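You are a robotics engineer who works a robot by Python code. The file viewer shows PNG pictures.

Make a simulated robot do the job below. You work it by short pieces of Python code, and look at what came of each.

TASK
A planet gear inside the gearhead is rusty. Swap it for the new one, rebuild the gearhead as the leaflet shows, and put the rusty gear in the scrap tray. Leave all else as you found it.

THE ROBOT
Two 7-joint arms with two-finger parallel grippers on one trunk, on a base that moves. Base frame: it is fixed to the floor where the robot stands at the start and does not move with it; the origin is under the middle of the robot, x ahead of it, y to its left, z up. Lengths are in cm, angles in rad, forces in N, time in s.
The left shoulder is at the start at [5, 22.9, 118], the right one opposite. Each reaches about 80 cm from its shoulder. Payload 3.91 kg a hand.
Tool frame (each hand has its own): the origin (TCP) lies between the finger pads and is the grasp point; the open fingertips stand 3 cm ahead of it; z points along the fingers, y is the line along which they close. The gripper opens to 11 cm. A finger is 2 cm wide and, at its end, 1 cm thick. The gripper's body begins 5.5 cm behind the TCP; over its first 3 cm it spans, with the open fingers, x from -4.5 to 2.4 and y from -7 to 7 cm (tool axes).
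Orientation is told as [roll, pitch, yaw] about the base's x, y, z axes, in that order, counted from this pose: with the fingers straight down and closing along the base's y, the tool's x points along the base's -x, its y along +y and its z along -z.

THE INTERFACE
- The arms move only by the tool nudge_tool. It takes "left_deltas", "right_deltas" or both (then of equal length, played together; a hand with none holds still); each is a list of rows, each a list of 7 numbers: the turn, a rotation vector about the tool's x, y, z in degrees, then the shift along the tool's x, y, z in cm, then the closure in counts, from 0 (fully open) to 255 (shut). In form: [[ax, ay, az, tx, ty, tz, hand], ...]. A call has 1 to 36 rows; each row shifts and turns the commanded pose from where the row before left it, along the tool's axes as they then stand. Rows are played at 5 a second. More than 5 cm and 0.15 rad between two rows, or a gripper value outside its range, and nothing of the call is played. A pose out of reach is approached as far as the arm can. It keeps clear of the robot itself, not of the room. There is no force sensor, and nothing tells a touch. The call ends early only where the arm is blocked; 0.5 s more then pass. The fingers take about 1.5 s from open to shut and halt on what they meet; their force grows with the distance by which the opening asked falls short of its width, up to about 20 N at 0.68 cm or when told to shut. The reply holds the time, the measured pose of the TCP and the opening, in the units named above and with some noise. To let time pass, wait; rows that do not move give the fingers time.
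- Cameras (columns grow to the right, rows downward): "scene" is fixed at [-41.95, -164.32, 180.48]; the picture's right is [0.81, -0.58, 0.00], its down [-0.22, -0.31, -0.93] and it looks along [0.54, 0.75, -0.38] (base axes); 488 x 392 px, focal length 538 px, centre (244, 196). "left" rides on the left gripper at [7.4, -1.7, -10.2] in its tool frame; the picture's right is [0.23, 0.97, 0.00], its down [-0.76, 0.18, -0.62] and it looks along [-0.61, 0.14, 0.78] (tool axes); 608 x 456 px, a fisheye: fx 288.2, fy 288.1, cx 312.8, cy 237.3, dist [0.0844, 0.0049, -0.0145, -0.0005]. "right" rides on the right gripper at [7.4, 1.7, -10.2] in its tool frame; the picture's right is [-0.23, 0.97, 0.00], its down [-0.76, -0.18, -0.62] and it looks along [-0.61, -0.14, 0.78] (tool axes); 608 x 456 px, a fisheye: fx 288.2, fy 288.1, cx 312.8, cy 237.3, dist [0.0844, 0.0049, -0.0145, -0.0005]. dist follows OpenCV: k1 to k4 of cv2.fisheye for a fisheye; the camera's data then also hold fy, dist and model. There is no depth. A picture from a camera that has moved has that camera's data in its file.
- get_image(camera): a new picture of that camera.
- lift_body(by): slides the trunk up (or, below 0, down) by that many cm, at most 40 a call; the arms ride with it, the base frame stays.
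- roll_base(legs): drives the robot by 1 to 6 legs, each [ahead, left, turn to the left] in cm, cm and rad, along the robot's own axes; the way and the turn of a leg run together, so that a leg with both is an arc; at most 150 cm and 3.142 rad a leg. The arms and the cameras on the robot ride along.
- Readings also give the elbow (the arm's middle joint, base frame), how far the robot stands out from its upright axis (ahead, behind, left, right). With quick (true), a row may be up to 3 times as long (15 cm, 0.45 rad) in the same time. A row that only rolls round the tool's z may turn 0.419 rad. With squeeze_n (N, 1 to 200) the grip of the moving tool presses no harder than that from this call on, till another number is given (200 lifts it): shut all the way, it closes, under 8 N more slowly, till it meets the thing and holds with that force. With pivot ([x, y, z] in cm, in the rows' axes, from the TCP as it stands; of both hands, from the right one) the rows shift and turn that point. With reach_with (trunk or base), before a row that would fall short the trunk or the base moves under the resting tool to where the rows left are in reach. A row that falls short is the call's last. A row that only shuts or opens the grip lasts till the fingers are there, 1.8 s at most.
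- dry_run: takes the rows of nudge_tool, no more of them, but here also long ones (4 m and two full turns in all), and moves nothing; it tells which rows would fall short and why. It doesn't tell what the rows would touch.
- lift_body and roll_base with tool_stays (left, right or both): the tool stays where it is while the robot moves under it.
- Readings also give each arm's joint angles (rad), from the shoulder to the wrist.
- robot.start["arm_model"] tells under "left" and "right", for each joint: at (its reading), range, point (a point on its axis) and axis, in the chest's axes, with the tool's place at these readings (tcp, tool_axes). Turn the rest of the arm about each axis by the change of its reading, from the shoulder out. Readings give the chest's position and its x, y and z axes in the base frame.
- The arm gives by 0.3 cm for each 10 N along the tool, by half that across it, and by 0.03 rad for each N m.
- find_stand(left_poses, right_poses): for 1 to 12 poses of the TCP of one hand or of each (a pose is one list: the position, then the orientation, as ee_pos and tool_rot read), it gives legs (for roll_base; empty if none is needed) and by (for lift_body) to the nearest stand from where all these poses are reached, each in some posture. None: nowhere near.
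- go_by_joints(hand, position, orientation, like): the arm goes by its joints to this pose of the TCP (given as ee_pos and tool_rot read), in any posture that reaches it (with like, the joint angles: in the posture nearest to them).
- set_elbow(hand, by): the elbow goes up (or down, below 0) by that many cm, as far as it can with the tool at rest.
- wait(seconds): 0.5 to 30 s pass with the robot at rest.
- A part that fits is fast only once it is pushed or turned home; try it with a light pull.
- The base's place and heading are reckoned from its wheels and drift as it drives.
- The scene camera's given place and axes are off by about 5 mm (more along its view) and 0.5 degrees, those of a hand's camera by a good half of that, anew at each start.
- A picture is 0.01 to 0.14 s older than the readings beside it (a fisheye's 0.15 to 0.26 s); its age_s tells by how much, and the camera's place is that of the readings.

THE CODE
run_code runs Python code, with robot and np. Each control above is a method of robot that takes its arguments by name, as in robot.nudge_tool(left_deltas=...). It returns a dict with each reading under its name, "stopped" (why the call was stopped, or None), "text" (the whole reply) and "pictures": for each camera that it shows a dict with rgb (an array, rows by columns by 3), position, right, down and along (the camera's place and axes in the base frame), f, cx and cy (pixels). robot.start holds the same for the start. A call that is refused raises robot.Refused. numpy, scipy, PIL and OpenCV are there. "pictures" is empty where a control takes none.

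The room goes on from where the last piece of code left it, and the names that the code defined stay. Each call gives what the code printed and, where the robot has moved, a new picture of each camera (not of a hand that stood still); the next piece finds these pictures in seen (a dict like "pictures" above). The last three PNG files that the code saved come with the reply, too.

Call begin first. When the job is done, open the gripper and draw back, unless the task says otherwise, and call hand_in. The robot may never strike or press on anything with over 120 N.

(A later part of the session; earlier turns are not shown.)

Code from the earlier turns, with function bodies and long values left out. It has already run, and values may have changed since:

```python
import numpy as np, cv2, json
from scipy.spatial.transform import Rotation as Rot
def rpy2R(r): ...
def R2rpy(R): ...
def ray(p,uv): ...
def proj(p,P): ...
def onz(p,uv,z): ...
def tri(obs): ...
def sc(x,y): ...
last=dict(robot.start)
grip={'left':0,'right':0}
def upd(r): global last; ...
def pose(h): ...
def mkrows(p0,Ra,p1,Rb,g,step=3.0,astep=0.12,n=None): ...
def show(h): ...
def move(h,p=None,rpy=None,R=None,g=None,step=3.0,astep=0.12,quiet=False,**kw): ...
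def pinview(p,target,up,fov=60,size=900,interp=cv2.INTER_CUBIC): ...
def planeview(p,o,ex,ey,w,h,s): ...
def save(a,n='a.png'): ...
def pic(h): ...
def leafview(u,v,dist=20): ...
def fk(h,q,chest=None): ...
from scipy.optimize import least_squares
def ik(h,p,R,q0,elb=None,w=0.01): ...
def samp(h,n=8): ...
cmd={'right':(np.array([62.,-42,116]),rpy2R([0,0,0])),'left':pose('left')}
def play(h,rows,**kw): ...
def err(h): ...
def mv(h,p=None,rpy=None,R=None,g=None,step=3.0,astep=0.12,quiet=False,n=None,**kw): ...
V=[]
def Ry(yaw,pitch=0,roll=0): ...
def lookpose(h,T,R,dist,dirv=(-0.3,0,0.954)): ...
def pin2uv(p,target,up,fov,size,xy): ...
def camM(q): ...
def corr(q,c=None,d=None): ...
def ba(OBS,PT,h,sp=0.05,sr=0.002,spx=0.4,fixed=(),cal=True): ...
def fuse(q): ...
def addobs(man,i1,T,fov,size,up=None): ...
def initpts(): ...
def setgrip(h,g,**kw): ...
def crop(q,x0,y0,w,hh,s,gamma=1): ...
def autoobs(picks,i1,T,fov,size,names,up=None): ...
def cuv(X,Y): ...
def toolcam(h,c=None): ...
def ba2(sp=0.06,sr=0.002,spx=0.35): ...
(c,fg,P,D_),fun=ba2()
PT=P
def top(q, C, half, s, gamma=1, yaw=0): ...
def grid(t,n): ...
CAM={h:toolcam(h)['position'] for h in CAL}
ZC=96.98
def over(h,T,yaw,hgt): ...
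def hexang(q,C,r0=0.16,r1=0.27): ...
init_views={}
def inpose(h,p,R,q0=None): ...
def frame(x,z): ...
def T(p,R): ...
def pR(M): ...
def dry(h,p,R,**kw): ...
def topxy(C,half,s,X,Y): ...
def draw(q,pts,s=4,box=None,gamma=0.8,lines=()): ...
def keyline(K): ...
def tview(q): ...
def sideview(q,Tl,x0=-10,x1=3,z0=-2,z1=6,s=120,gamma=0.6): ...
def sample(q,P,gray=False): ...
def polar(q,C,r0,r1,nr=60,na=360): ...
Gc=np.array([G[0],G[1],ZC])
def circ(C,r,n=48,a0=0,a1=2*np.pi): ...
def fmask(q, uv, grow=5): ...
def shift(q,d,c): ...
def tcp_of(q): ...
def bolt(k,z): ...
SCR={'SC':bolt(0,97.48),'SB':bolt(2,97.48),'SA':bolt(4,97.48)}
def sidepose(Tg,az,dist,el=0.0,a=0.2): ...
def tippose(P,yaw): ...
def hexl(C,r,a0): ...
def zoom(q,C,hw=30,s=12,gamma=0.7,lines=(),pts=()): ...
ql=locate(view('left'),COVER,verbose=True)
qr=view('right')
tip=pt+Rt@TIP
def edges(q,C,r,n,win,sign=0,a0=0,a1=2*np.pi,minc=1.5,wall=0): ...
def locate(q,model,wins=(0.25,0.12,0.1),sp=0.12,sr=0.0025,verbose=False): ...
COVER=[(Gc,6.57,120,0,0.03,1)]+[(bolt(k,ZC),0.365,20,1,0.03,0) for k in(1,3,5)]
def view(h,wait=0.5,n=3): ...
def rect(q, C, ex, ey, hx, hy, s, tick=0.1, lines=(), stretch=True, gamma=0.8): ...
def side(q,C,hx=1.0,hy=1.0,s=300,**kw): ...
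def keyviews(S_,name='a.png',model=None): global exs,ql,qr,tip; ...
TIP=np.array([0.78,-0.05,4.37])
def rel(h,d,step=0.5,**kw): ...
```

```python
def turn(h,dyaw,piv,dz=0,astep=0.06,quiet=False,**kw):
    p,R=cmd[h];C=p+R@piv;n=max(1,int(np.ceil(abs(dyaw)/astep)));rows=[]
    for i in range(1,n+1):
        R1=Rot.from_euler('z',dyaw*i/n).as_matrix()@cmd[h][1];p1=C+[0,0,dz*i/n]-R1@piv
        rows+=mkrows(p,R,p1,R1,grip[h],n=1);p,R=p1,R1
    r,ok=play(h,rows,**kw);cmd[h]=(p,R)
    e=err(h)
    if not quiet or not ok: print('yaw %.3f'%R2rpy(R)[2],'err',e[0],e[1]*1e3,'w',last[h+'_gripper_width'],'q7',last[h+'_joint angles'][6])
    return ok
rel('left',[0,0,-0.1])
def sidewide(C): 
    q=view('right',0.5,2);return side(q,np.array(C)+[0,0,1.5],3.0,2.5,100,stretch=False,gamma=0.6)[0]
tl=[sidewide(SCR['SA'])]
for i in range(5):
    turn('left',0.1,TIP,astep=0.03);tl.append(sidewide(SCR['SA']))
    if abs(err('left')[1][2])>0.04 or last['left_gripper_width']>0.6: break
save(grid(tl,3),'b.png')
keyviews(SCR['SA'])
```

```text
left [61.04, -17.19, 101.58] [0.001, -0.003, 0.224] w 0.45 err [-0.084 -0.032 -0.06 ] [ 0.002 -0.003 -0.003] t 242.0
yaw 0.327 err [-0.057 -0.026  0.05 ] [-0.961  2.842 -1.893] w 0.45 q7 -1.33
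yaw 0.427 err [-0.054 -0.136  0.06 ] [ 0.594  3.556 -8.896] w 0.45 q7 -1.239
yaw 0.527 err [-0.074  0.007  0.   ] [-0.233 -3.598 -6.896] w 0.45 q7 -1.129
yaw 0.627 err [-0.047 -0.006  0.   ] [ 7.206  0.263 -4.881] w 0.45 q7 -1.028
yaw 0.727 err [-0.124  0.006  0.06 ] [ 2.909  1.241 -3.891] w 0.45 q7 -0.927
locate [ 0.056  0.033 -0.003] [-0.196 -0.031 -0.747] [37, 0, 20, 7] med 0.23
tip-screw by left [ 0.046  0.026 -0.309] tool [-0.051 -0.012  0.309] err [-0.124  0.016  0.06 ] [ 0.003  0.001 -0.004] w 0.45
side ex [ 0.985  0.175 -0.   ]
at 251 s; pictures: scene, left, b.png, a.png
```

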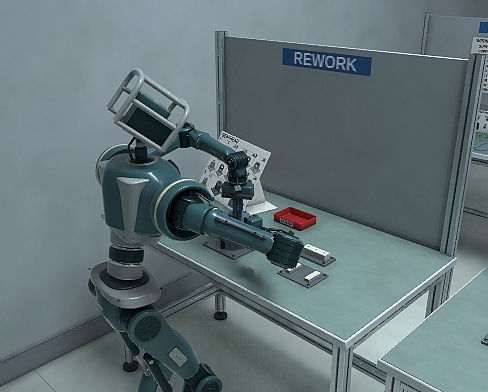

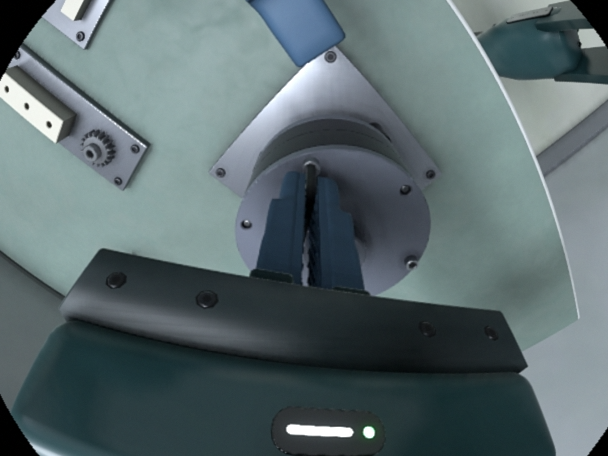

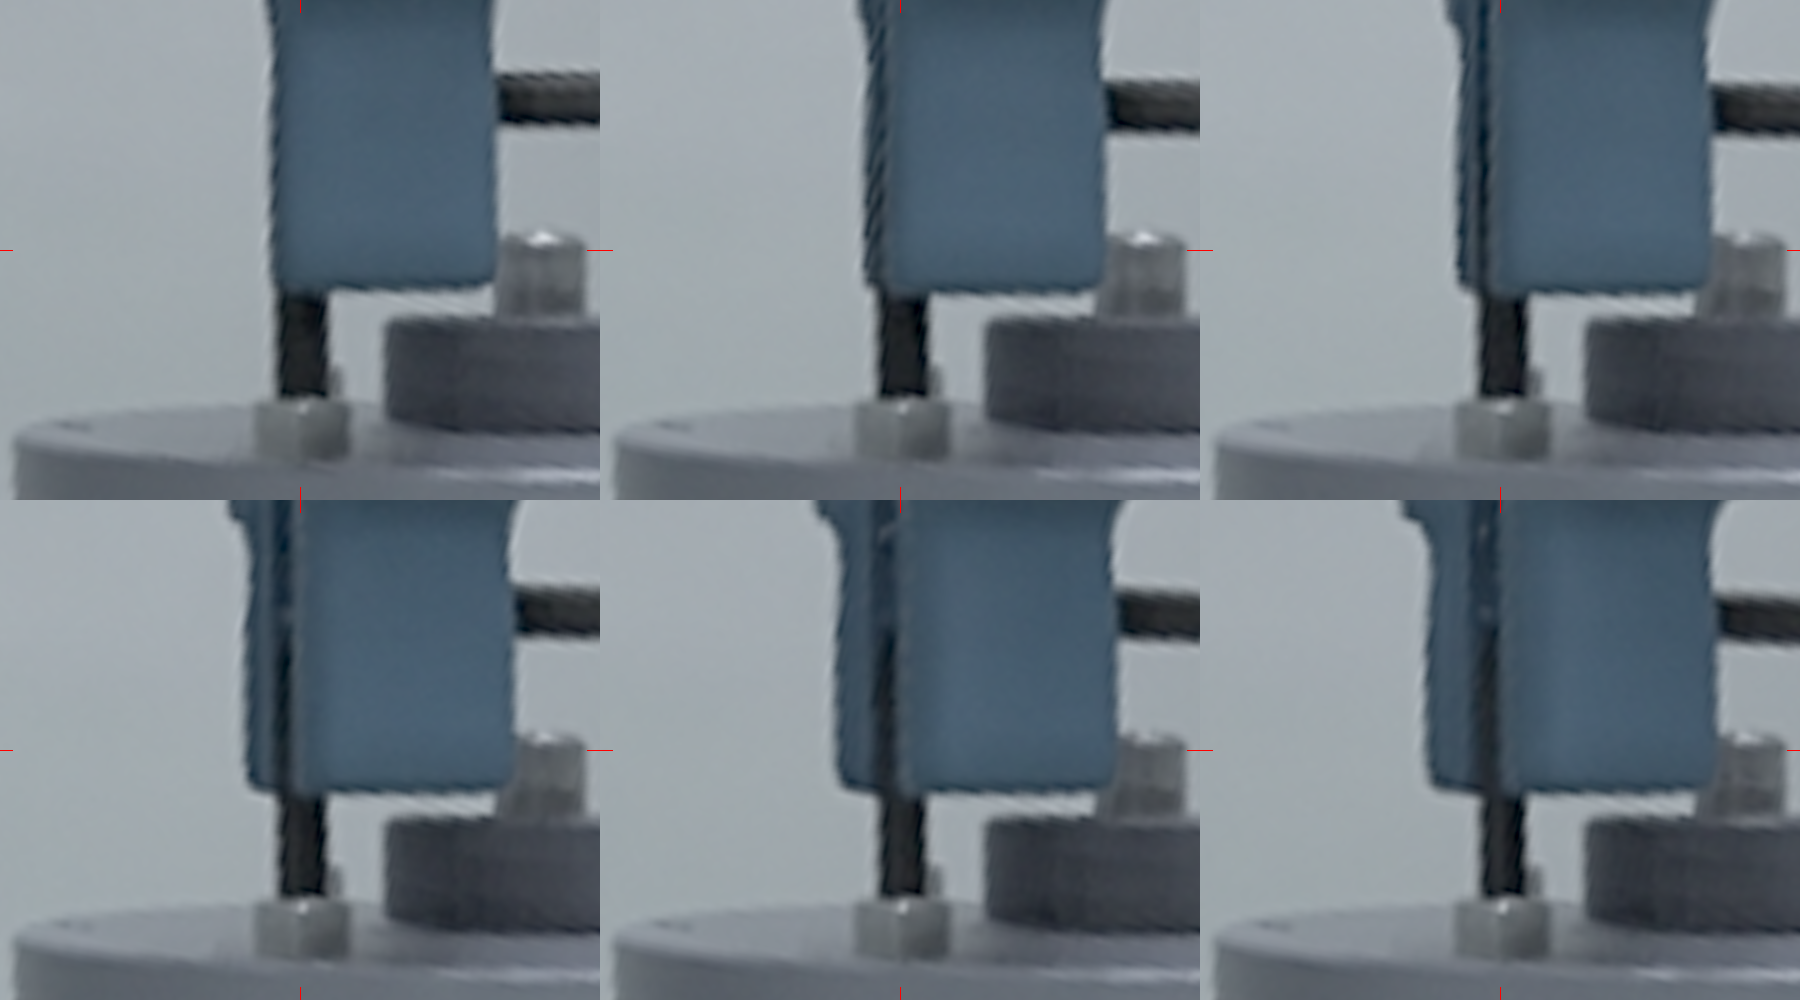

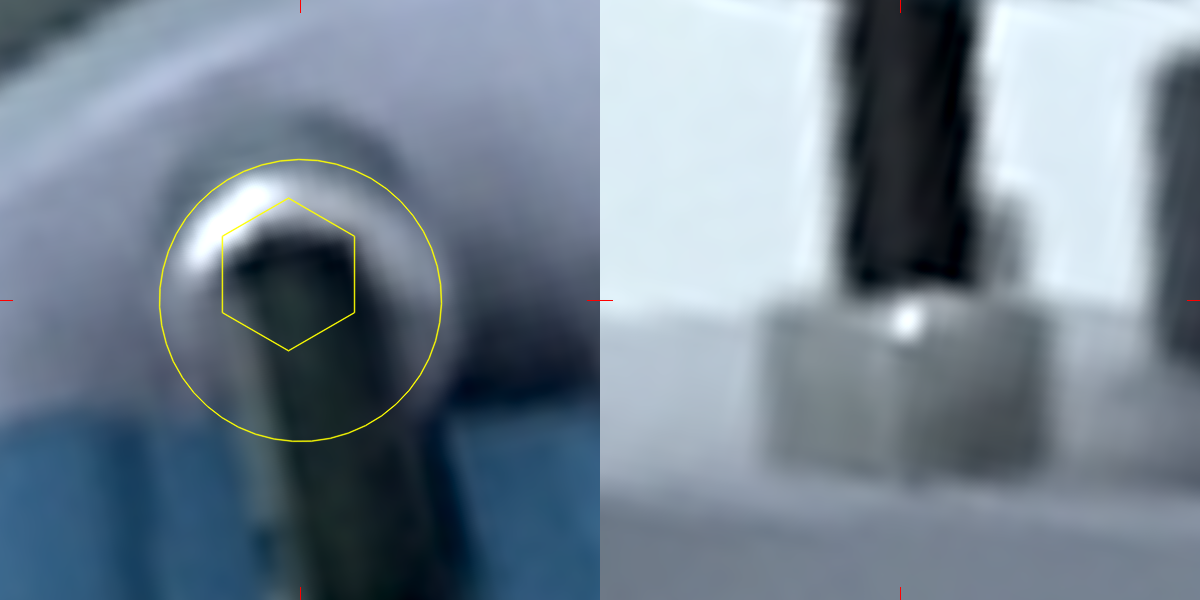

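```python
p,R=sidepose(SCR['SA'],np.radians(100),24.5,0.03);mv('right',p,R=R,step=2)
def headview(C):
    q=view('right',0.5,4);return side(q,np.array(C),1.2,1.0,200)[0]
tl=[headview(SCR['SA'])]
for i in range(5):
    ok=turn('left',0.72,TIP,dz=0.01,astep=0.08);tl.append(headview(SCR['SA']))
    if not ok or abs(err('left')[1][2])>0.04 or last['left_gripper_width']>0.6: break
save(grid(tl,3),'b.png')
```

```text
right [57.22, -30.49, 100.01] [-1.543, 0.005, 3.109] w 0.0 err [-0.026  0.006  0.105] [ 0.002  0.001 -0.007] t 252.1
yaw 1.447 err [-0.122  0.052  0.   ] [-0.606  3.104 -9.894] w 0.45 q7 -0.211
yaw 2.167 err [ 0.014 -0.015  0.05 ] [11.348  2.866  0.085] w 0.45 q7 0.524
yaw 2.887 err [-0.157  0.054  0.09 ] [ 6.568  1.366 -7.902] w 0.45 q7 1.234
yaw -2.676 err [-0.15   0.017  0.08 ] [ 7.158  1.329 -6.7  ] w 0.45 q7 1.936
yaw -1.956 err [-0.068 -0.046  0.09 ] [ 3.576  6.1   -5.704] w 0.45 q7 2.613
at 266 s; pictures: scene, right, left, b.png
```

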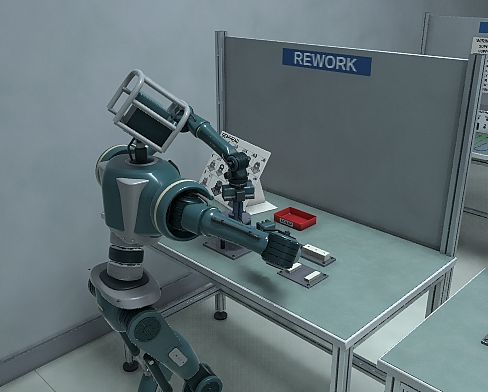

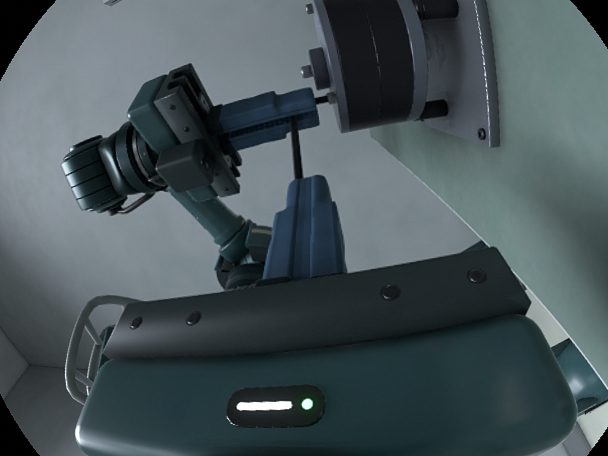

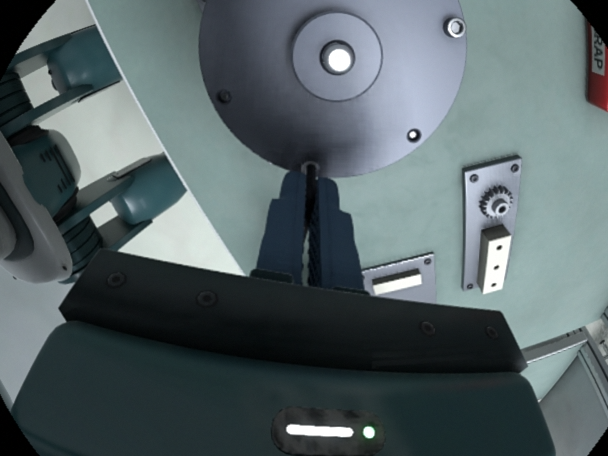

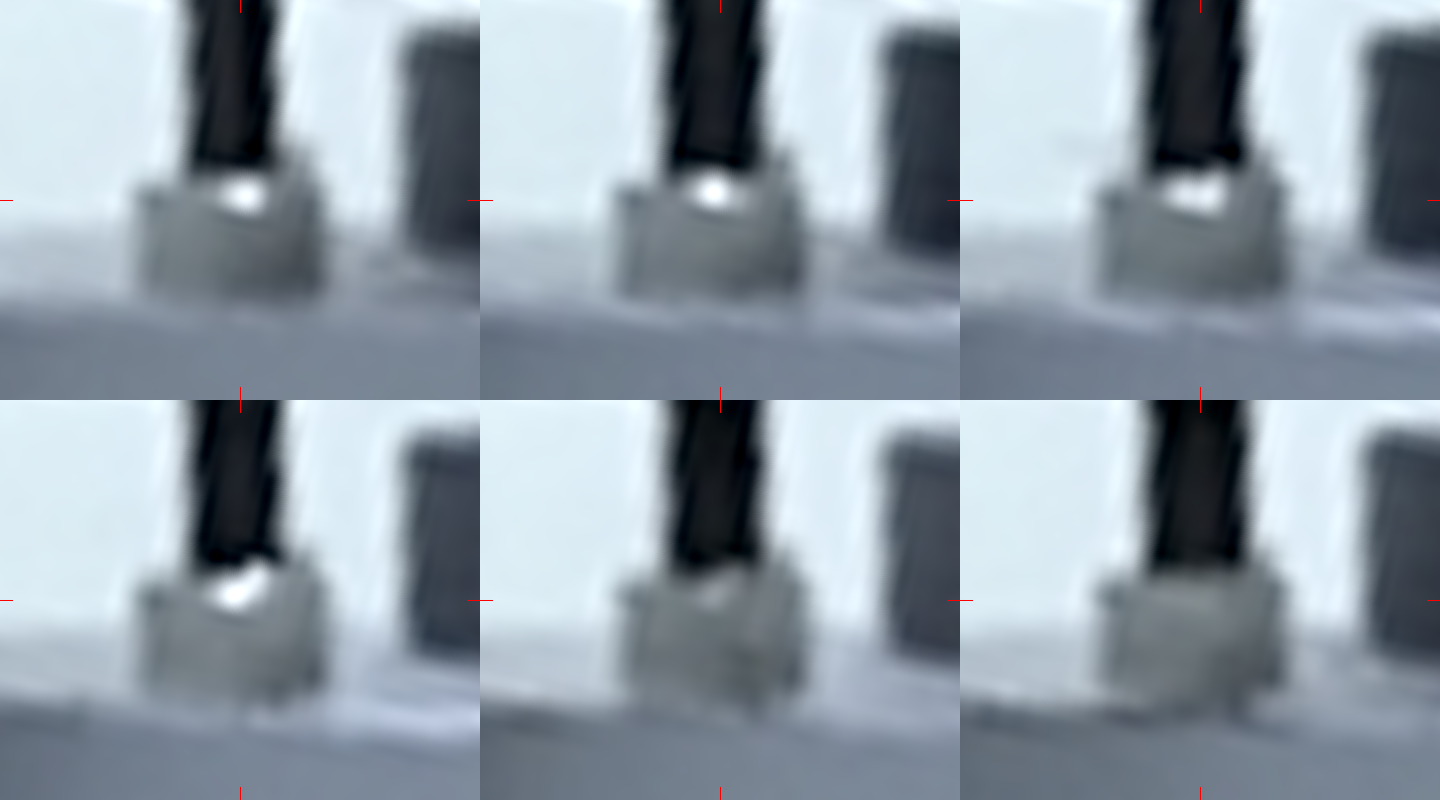

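```python
turn('left',-0.45,TIP,astep=0.06)
rel('left',[0,0,0.6],step=0.2);rel('left',[0,0,3],step=1.5,quiet=True)
yw=4.327-0.45
p,R=over('left',SCR['SA'],yw,19);mv('left',p,R=R,quiet=True)
p,R=sidepose(SCR['SA'],np.radians(100),17,0.0);
q=locate(view('left'),COVER,verbose=True);print(*hexang(q,SCR['SA'],0.22,0.30))
a=top(q,SCR['SA'],0.8,300)
b=top(init_views['SA'],PT['SA'],0.8,300)
qr=view('right',0,4);c_=side(qr,SCR['SA'],0.8,0.8,300)[0]
save(np.hstack([a,b,c_]))
```

```text
yaw -2.406 err [-0.12   0.012  0.14 ] [ 1.17   9.145 -0.728] w 0.45 q7 2.192
left [60.11, -17.91, 102.35] [-0.002, -0.003, -2.41] w 0.45 err [0.28  0.032 0.06 ] [-0.001  0.004 -0.004] t 268.6
locate [-0.014 -0.013  0.007] [-0.009  0.087  0.152] [38, 0, 20, 0] med 0.21
[50.147 50.33  50.292 50.274 50.273 50.132 49.827 49.511] [2.732 4.395 5.797 6.956 7.769 8.244 8.261 7.961]
at 271 s; pictures: scene, left, a.png
```

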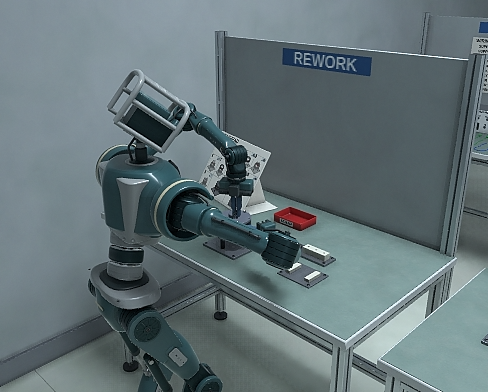

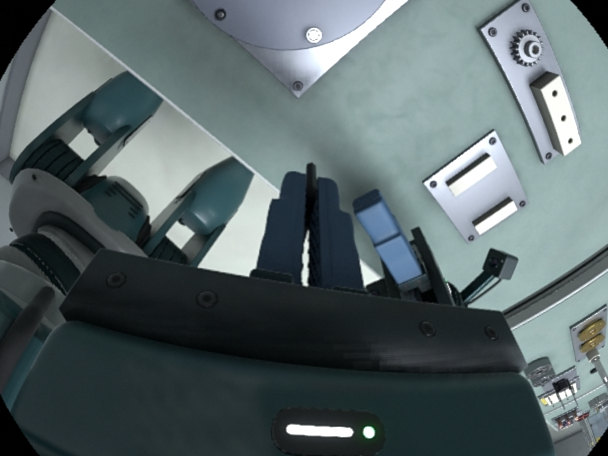

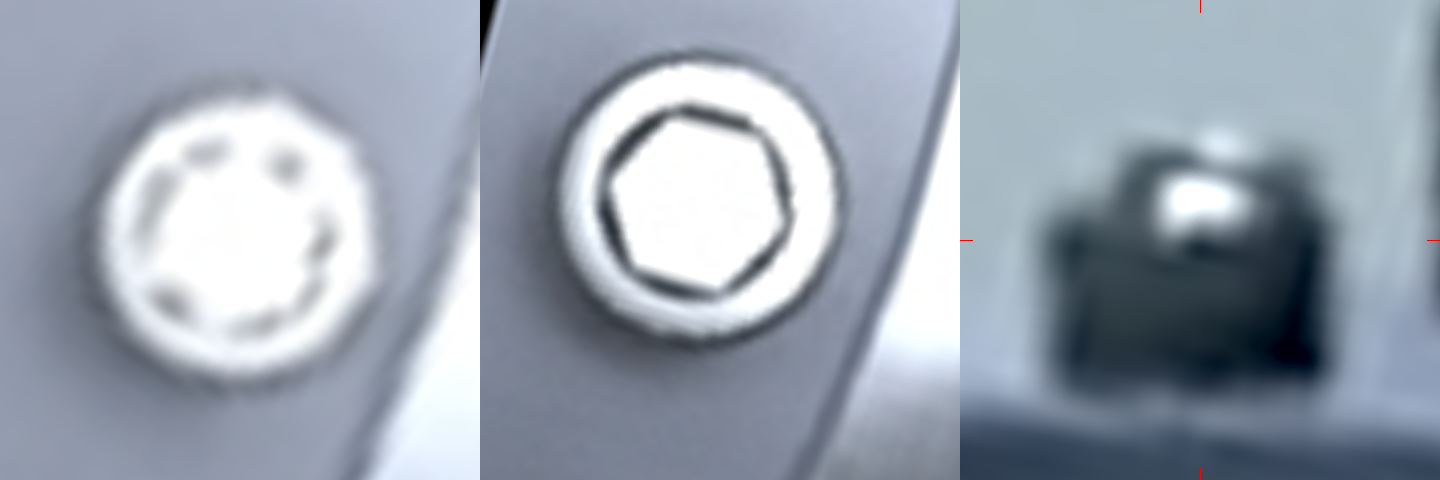

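```python
rel('left',[0,8,6],step=3,quiet=True)
mv('left',[58,4,112],R=Ry(2.0),astep=0.14,quiet=True);mv('left',[58,8,112],R=Ry(0),astep=0.14,quiet=True)
p,R=sidepose(SCR['SA']-[0,0,0.3],np.radians(100),10,0.0,a=0.05);print(p,inpose('right',p,R,last['right_joint angles']))
print('fingertip',p+R@[0,0,3],np.hypot(*((p+R@[1,0,3])-Gc)[:2]))
mv('right',p,R=R,step=2)
qr=view('right',0.5,4)
save(side(qr,SCR['SA']+[2,0,0],6,1.6,150,stretch=False,gamma=0.6)[0])
```

```text
[ 53.19  -17.488  99.232] (array([ 1.2  ,  0.883, -1.819,  2.065,  0.176,  0.52 , -0.731]), np.float64(2.3918164393773266e-06), array([ 46.163, -62.778, 110.055]))
fingertip [ 52.818 -14.511  99.232] 8.902447148478908
right [53.28, -17.51, 99.54] [-1.572, 0.0, -3.022] w 0.0 err [ 0.09  -0.022  0.308] [ 0.001  0.    -0.005] t 281.2
at 282 s; pictures: scene, right, left, a.png
```

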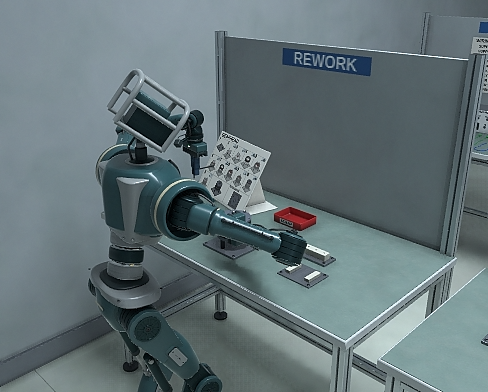

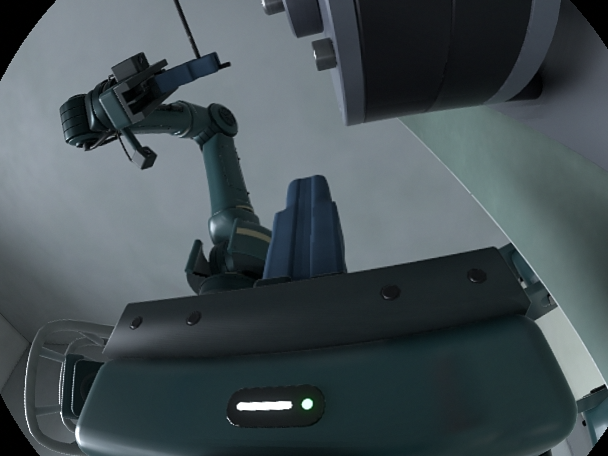

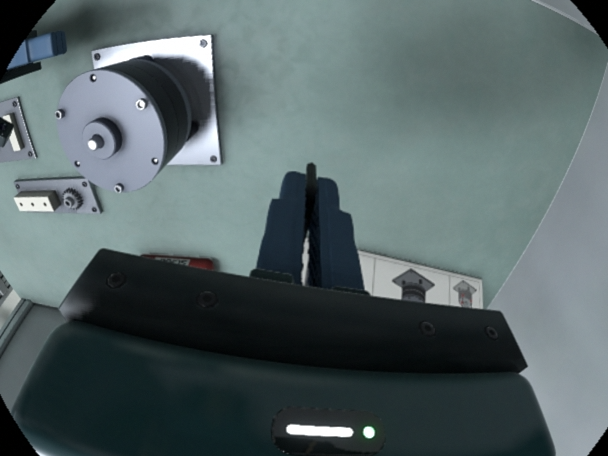

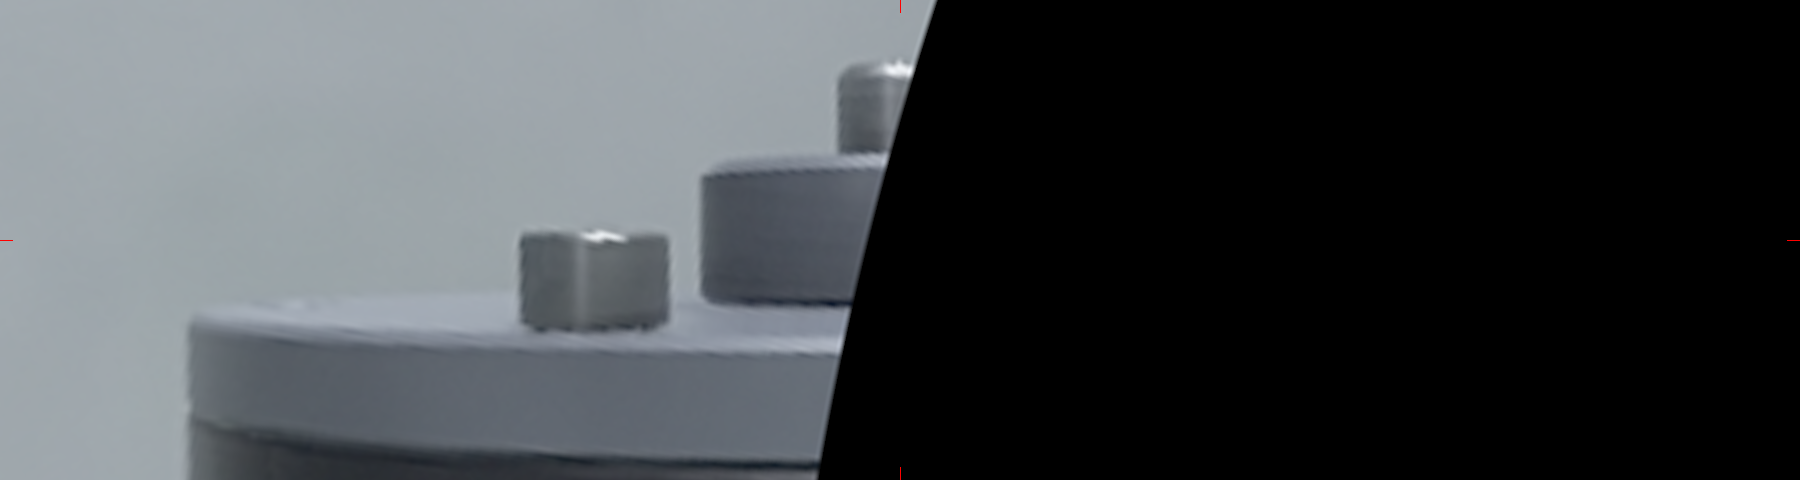

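```python
rel('right',[0,0,-0.55]);qr=view('right',0.5,4);print(qr['position'])
a=side(qr,SCR['SA']-[0,0,0.3],1.5,0.8,400,stretch=False,gamma=0.7)[0]
save(np.vstack([a,crop(qr,270,20,100,60,12,0.7)]))
```

```text
right [53.26, -17.59, 98.9] [-1.57, 0.0, -3.022] w 0.0 err [ 0.07  -0.102  0.218] [-0.001 -0.    -0.005] t 282.5
[ 62.033 -27.29   96.854]
at 283 s; pictures: scene, right, a.png
```

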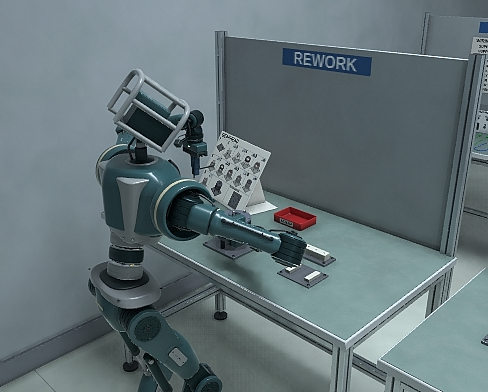

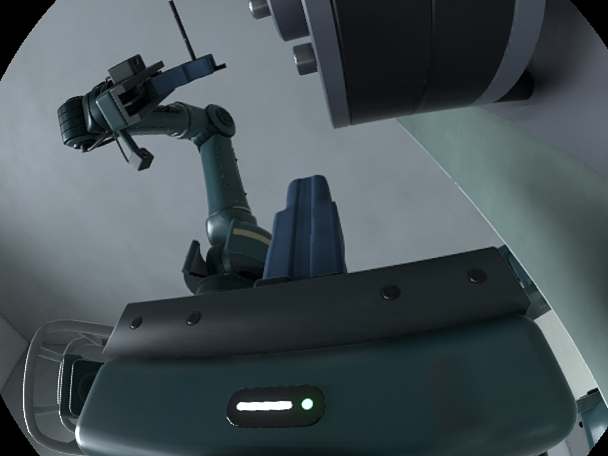

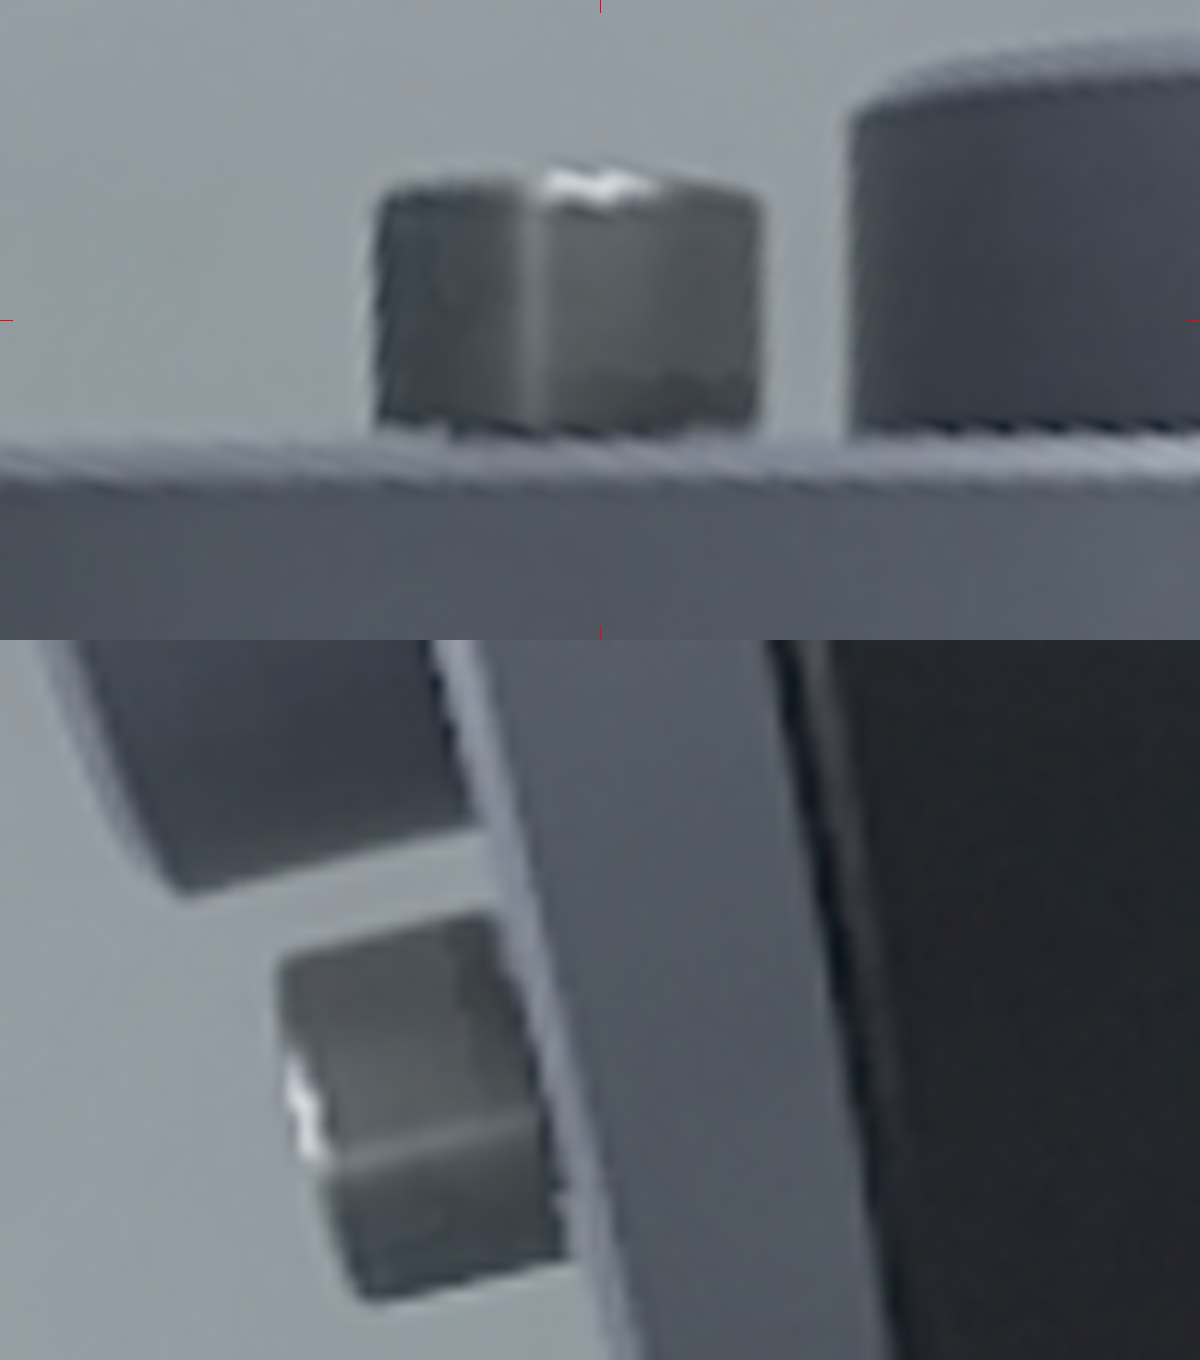

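```python
mv('left',[58,18,110],quiet=True)
rel('right',[1,-14,6],step=3,quiet=True)
mv('right',[60,-32,108],R=Ry(-1.6),quiet=True)
setgrip('right',208)
print(last['right_joint angles'])
mv('right',[*SCR['SA'][:2],104],R=Ry(-1.6),quiet=True)
mv('right',R=Ry(-3.0),astep=0.14,quiet=True);mv('right',R=Ry(-4.4),astep=0.14);print(last['right_joint angles'])
def servo(h,target,piv,model,n=2,tol=0.03,verbose=True,axes=(1,1,1)):
    # bring the tool point piv to target, as measured against the model in the hand's picture
    for i in range(n+1):
        q=locate(view(h,n=2),model);p,R=tcp_of(q);e=(p+R@piv-target)*axes
        if verbose: print('servo err',e)
        if np.abs(e).max()<tol or i==n: break
        rel(h,-e,quiet=True)
    return q,e
FT=np.array([0,0,3.0])
mv('right',[*SCR['SA'][:2],101.0],step=1,quiet=True)
q,e=servo('right',np.array([*SCR['SA'][:2],98.0]),FT,COVER)
rel('right',[0,0,-0.9],step=0.3,quiet=True)
q,e=servo('right',np.array([*SCR['SA'][:2],97.1]),FT,COVER,n=1)
save(zoom(q,SCR['SA'],50,8,lines=[circ(SCR['SA'],0.5)]))
```

```text
[2.11, 0.731, -1.895, 2.033, -1.197, 1.443, -0.328]
right [60.39, -17.47, 104.03] [0.001, 0.0, 1.878] w 1.99 err [ 0.123 -0.125  0.03 ] [-0.     0.001 -0.005] t 296.9
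[2.337, 0.075, -2.248, 1.808, -0.801, 0.974, 2.47]
servo err [ 0.147  0.088 -0.036]
servo err [-0.065 -0.024  0.123]
servo err [ 0.006 -0.099 -0.004]
servo err [ 0.048 -0.037 -0.017]
servo err [ 0.037 -0.048  0.004]
at 303 s; pictures: scene, right, left, a.png
```

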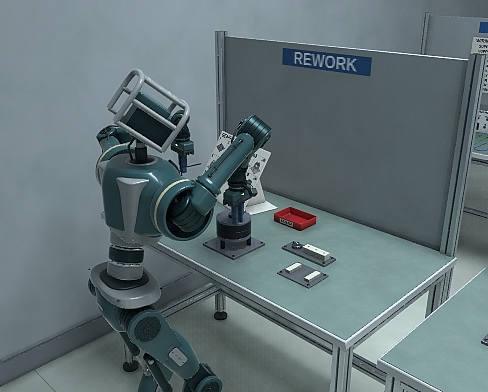

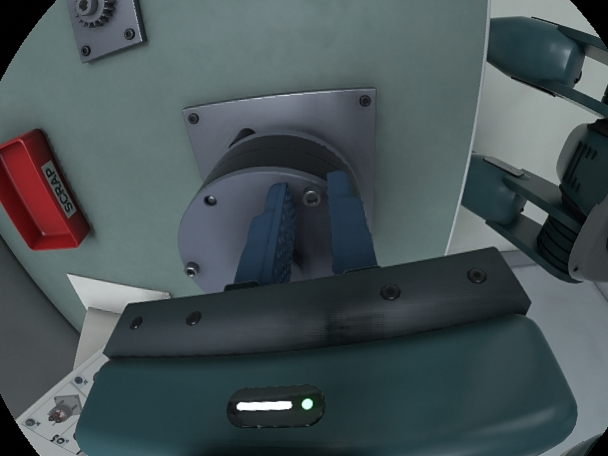

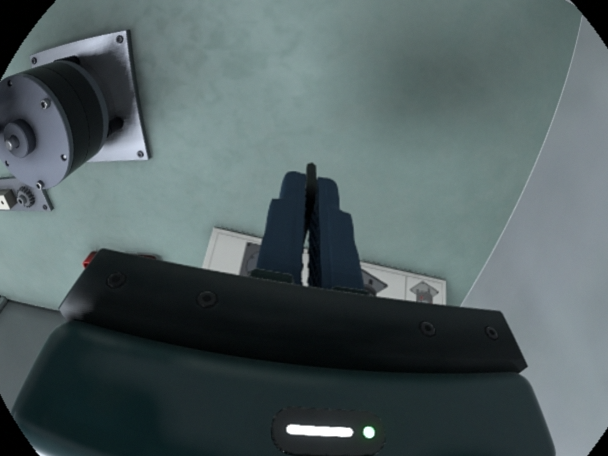

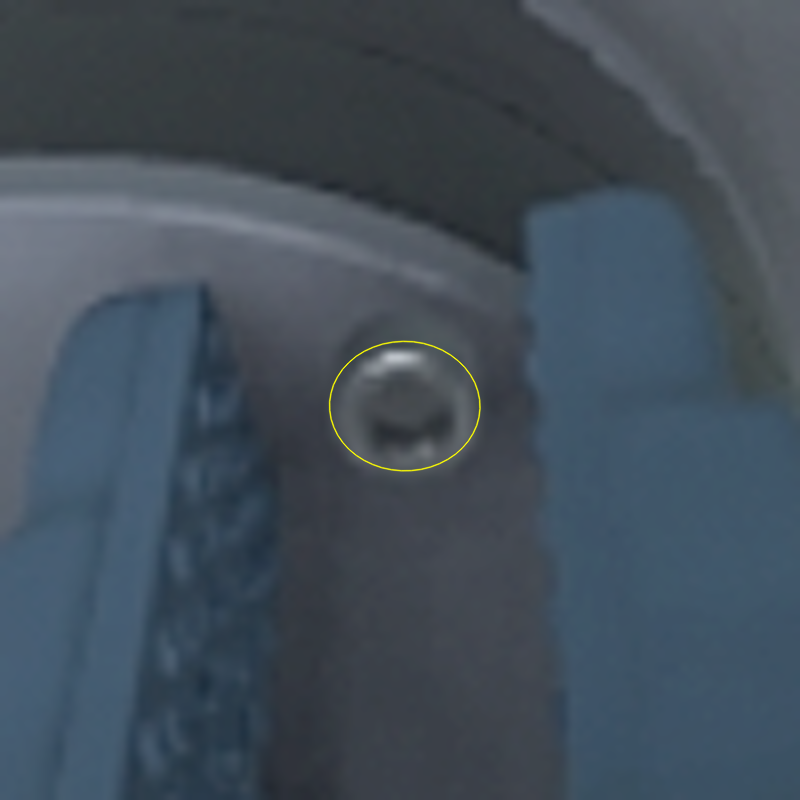

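```python
TURNS={'SA':np.radians(217),'SB':0,'SC':0}
def stroke(n,ang,dz,gopen=212,astep=0.2):
    w=setgrip('right',255)
    ok=turn('right',ang,FT,dz=dz,astep=astep);TURNS[n]+=ang
    return w,ok
def back(ang,gopen=212):
    setgrip('right',gopen);return turn('right',ang,FT,astep=0.4,quiet=True)
tl=[zoom(q,SCR['SA'],25,10,lines=[circ(SCR['SA'],0.5)])]
for i in range(2):
    w,ok=stroke('SA',5.4,0.07);print(w,ok)
    if not ok: break
    back(-5.4)
    q=locate(view('right',n=2),COVER);p,R=tcp_of(q);print(p+R@FT-SCR['SA']);tl.append(zoom(q,SCR['SA'],25,10,lines=[circ(SCR['SA'],0.5)]))
save(np.hstack(tl))
```

```text
yaw 1.000 err [ 0.043 -0.098  0.17 ] [ 1.382  0.298 -3.999] w 0.84 q7 -2.634
0.84 True
[ 0.014 -0.086 -0.448]
yaw 1.000 err [ 0.053 -0.008  0.06 ] [-0.84   0.543 -6.   ] w 0.85 q7 -2.632
0.85 True
[-0.093 -0.083 -0.388]
at 326 s; pictures: scene, a.png
```

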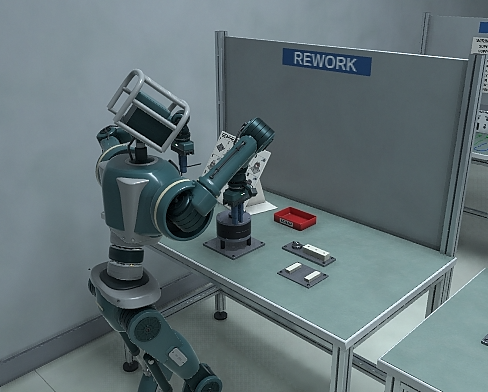

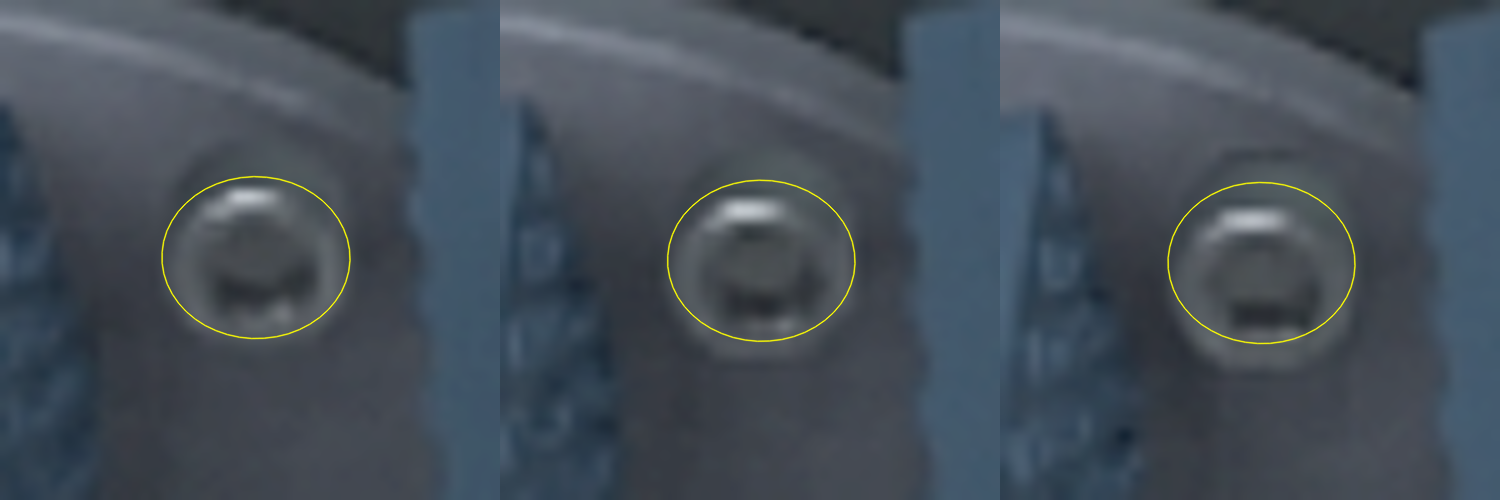

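```python
def ftz():
    q=locate(view('right',n=2),COVER);p,R=tcp_of(q);return (p+R@FT)[2],q
def unscrew(n,maxs,pull=0.3):
    for i in range(maxs):
        w,ok=stroke(n,5.4,0.086)
        if not ok: return False
        z0,q0=ftz();rel('right',[0,0,pull],step=0.1,quiet=True);z1,q1=ftz()
        print(n,'turns %.2f'%(TURNS[n]/2/np.pi),'z0 %.2f rose %.2f'%(z0,z1-z0),'w',last['right_gripper_width'])
        if z1-z0>0.6*pull: return q0,q1
        rel('right',[0,0,-pull],step=0.15,quiet=True)
        back(-5.4)
    return None
res=unscrew('SA',4)
if res: save(np.hstack([zoom(x,SCR['SA'],35,10) for x in res]))
```

```text
yaw 1.000 err [ 0.173 -0.038 -0.066] [ 0.842 -0.539  3.   ] w 0.88 q7 -2.641
SA turns 3.18 z0 97.23 rose 0.10 w 0.88
yaw 1.000 err [ 0.083  0.092 -0.112] [ 0.721  6.669 -1.009] w 0.88 q7 -2.641
SA turns 4.04 z0 97.21 rose 0.10 w 0.88
yaw 1.000 err [ 0.143  0.002 -0.268] [7.748 0.981 4.015] w 0.88 q7 -2.637
SA turns 4.90 z0 97.24 rose -0.06 w 0.88
yaw 1.000 err [ 0.023 -0.098 -0.354] [-1.079 -1.684  2.   ] w 0.92 q7 -2.635
SA turns 5.76 z0 97.22 rose 0.25 w 0.92
at 376 s; pictures: scene, right, a.png
```

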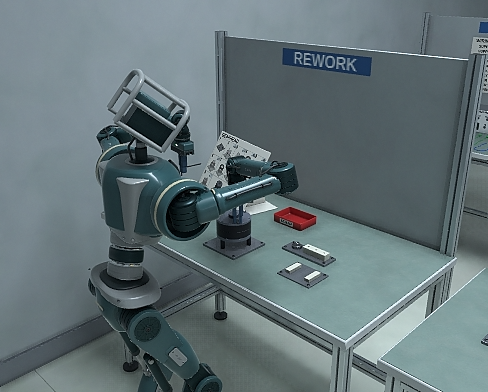

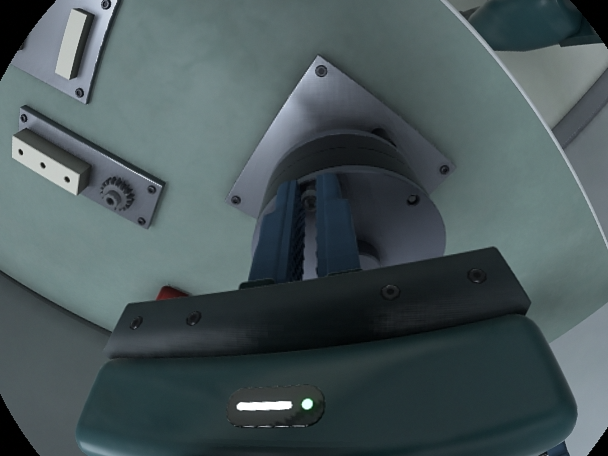

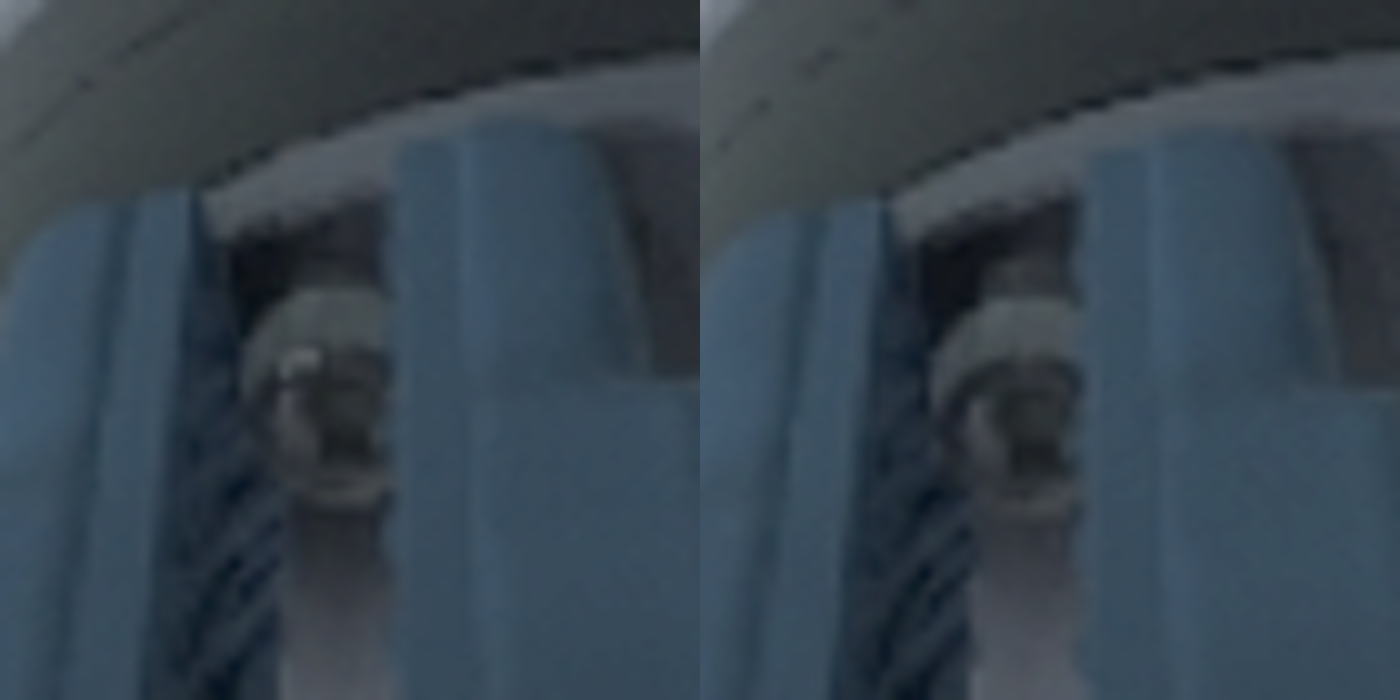

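```python
print(err('right'))
tl=[]
for i in range(3):
    rel('right',[0,0,0.4],step=0.15);z,q=ftz();print(z);tl.append(zoom(q,SCR['SA'],35,8))
    if abs(err('right')[0][2])>0.6: break
save(np.hstack(tl))
```

```text
(array([ 0.063, -0.188, -0.444]), array([ 0.001,  0.   , -0.001]))
right [60.27, -17.32, 100.93] [0.001, -0.001, 0.999] w 0.92 err [ 0.133  0.052 -0.284] [ 0.001  0.    -0.001] t 377.1
97.94235651606806
right [60.27, -17.52, 101.2] [0.001, -0.001, 0.999] w 0.92 err [ 0.133 -0.148 -0.414] [ 0.001  0.    -0.001] t 378.5
98.36108094328038
right [60.2, -17.31, 101.7] [0.001, -0.001, 0.999] w 0.92 err [ 0.063  0.062 -0.314] [ 0.001  0.    -0.001] t 379.8
98.684212525352
at 380 s; pictures: scene, right, a.png
```

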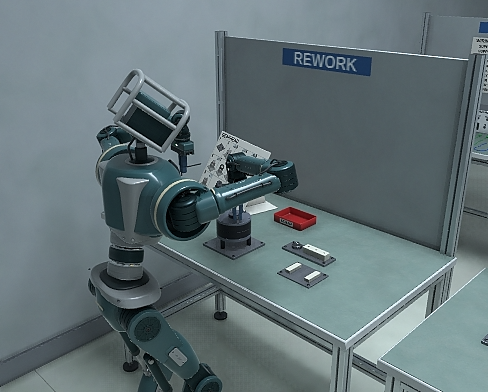

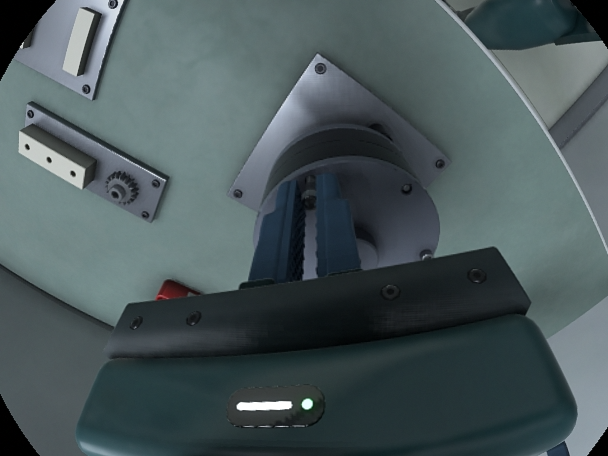

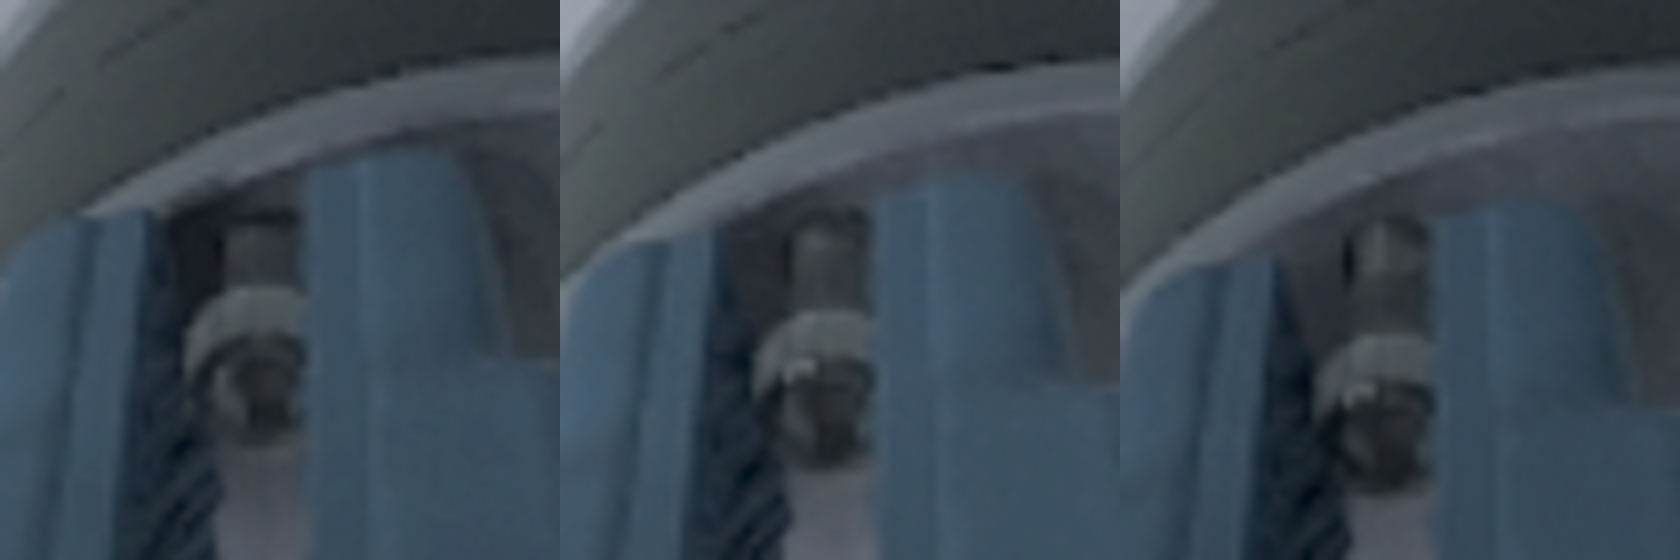

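```python
cmd['right']=(cmd['right'][0]+[0.08,0,-0.35],cmd['right'][1])
rel('right',[0,0,4],step=0.4);z,q1=ftz();print(z)
rel('right',[0,0,3.5],step=0.4);z,q2=ftz();print(z)
def lsidepose(Tg,az,dist,el=0.0,a=0.2,sx=1):
    d=np.array([np.cos(az)*np.cos(el),np.sin(az)*np.cos(el),-np.sin(el)]);x=sx*np.cross(d,[0,0,1]);x/=np.linalg.norm(x)
    zt=np.cos(a)*d+np.sin(a)*x;R=frame(x,zt);return np.array(Tg)-d*dist-R@CAM['left'],R
for az in (-100,-80,-60):
  for sx in (1,-1):
    p,R=lsidepose([62,-12,100],np.radians(az),24,0.1,sx=sx);print(az,sx,p,inpose('left',p,R))
print(last['left_joint angles'])
save(np.hstack([draw(x,[SCR['SA']],5,(240,70,140,160)) for x in(q1,q2)]))
```

```text
right [60.18, -17.34, 105.63] [0.001, -0.001, 0.999] w 0.92 err [-0.037  0.032 -0.034] [ 0.001  0.    -0.001] t 383.2
102.48177667336564
right [60.12, -17.4, 109.0] [0.001, -0.001, 0.999] w 0.92 err [-0.097 -0.028 -0.164] [ 0.001  0.    -0.001] t 385.8
105.92299132725125
-100 1 [69.225 -0.383 99.878] (array([ 0.739,  0.532, -0.473,  1.159, -0.937,  1.794, -3.002]), np.float64(1.67002256826366e-05), array([46.42 , 20.781, 99.119]))
-100 -1 [ 59.136   1.115 102.642] (array([ 1.254,  1.345, -1.667,  1.956, -0.072,  0.896, -0.385]), np.float64(6.981857210565535e-06), array([ 35.224,  35.652, 115.068]))
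-80 1 [64.816  1.388 99.878] (array([ 0.425,  0.896, -0.484,  1.653, -0.734,  1.242, -3.002]), np.float64(1.4379623448276722e-05), array([ 36.724,  29.506, 100.438]))
-80 -1 [ 54.823  -0.656 102.642] (array([ 1.284,  1.554, -1.856,  2.343,  0.298,  0.426, -0.822]), np.float64(2.1191696194489886e-05), array([ 29.023,  36.869, 116.788]))
-60 1 [60.067  1.544 99.878] (array([-0.112,  0.559,  0.158,  2.07 , -1.239,  1.177, -2.65 ]), np.float64(1.43598441444229e-05), array([25.854, 22.625, 91.841]))
-60 -1 [ 51.376  -3.794 102.642] (array([-0.567,  1.108, -0.136,  2.513, -0.161,  0.023, -0.685]), np.float64(3.412435731960314), array([ 20.949,  33.551, 105.071]))
[1.803, 1.34, -1.456, 2.03, -1.365, 1.855, -2.421]
at 386 s; pictures: scene, right, a.png
```

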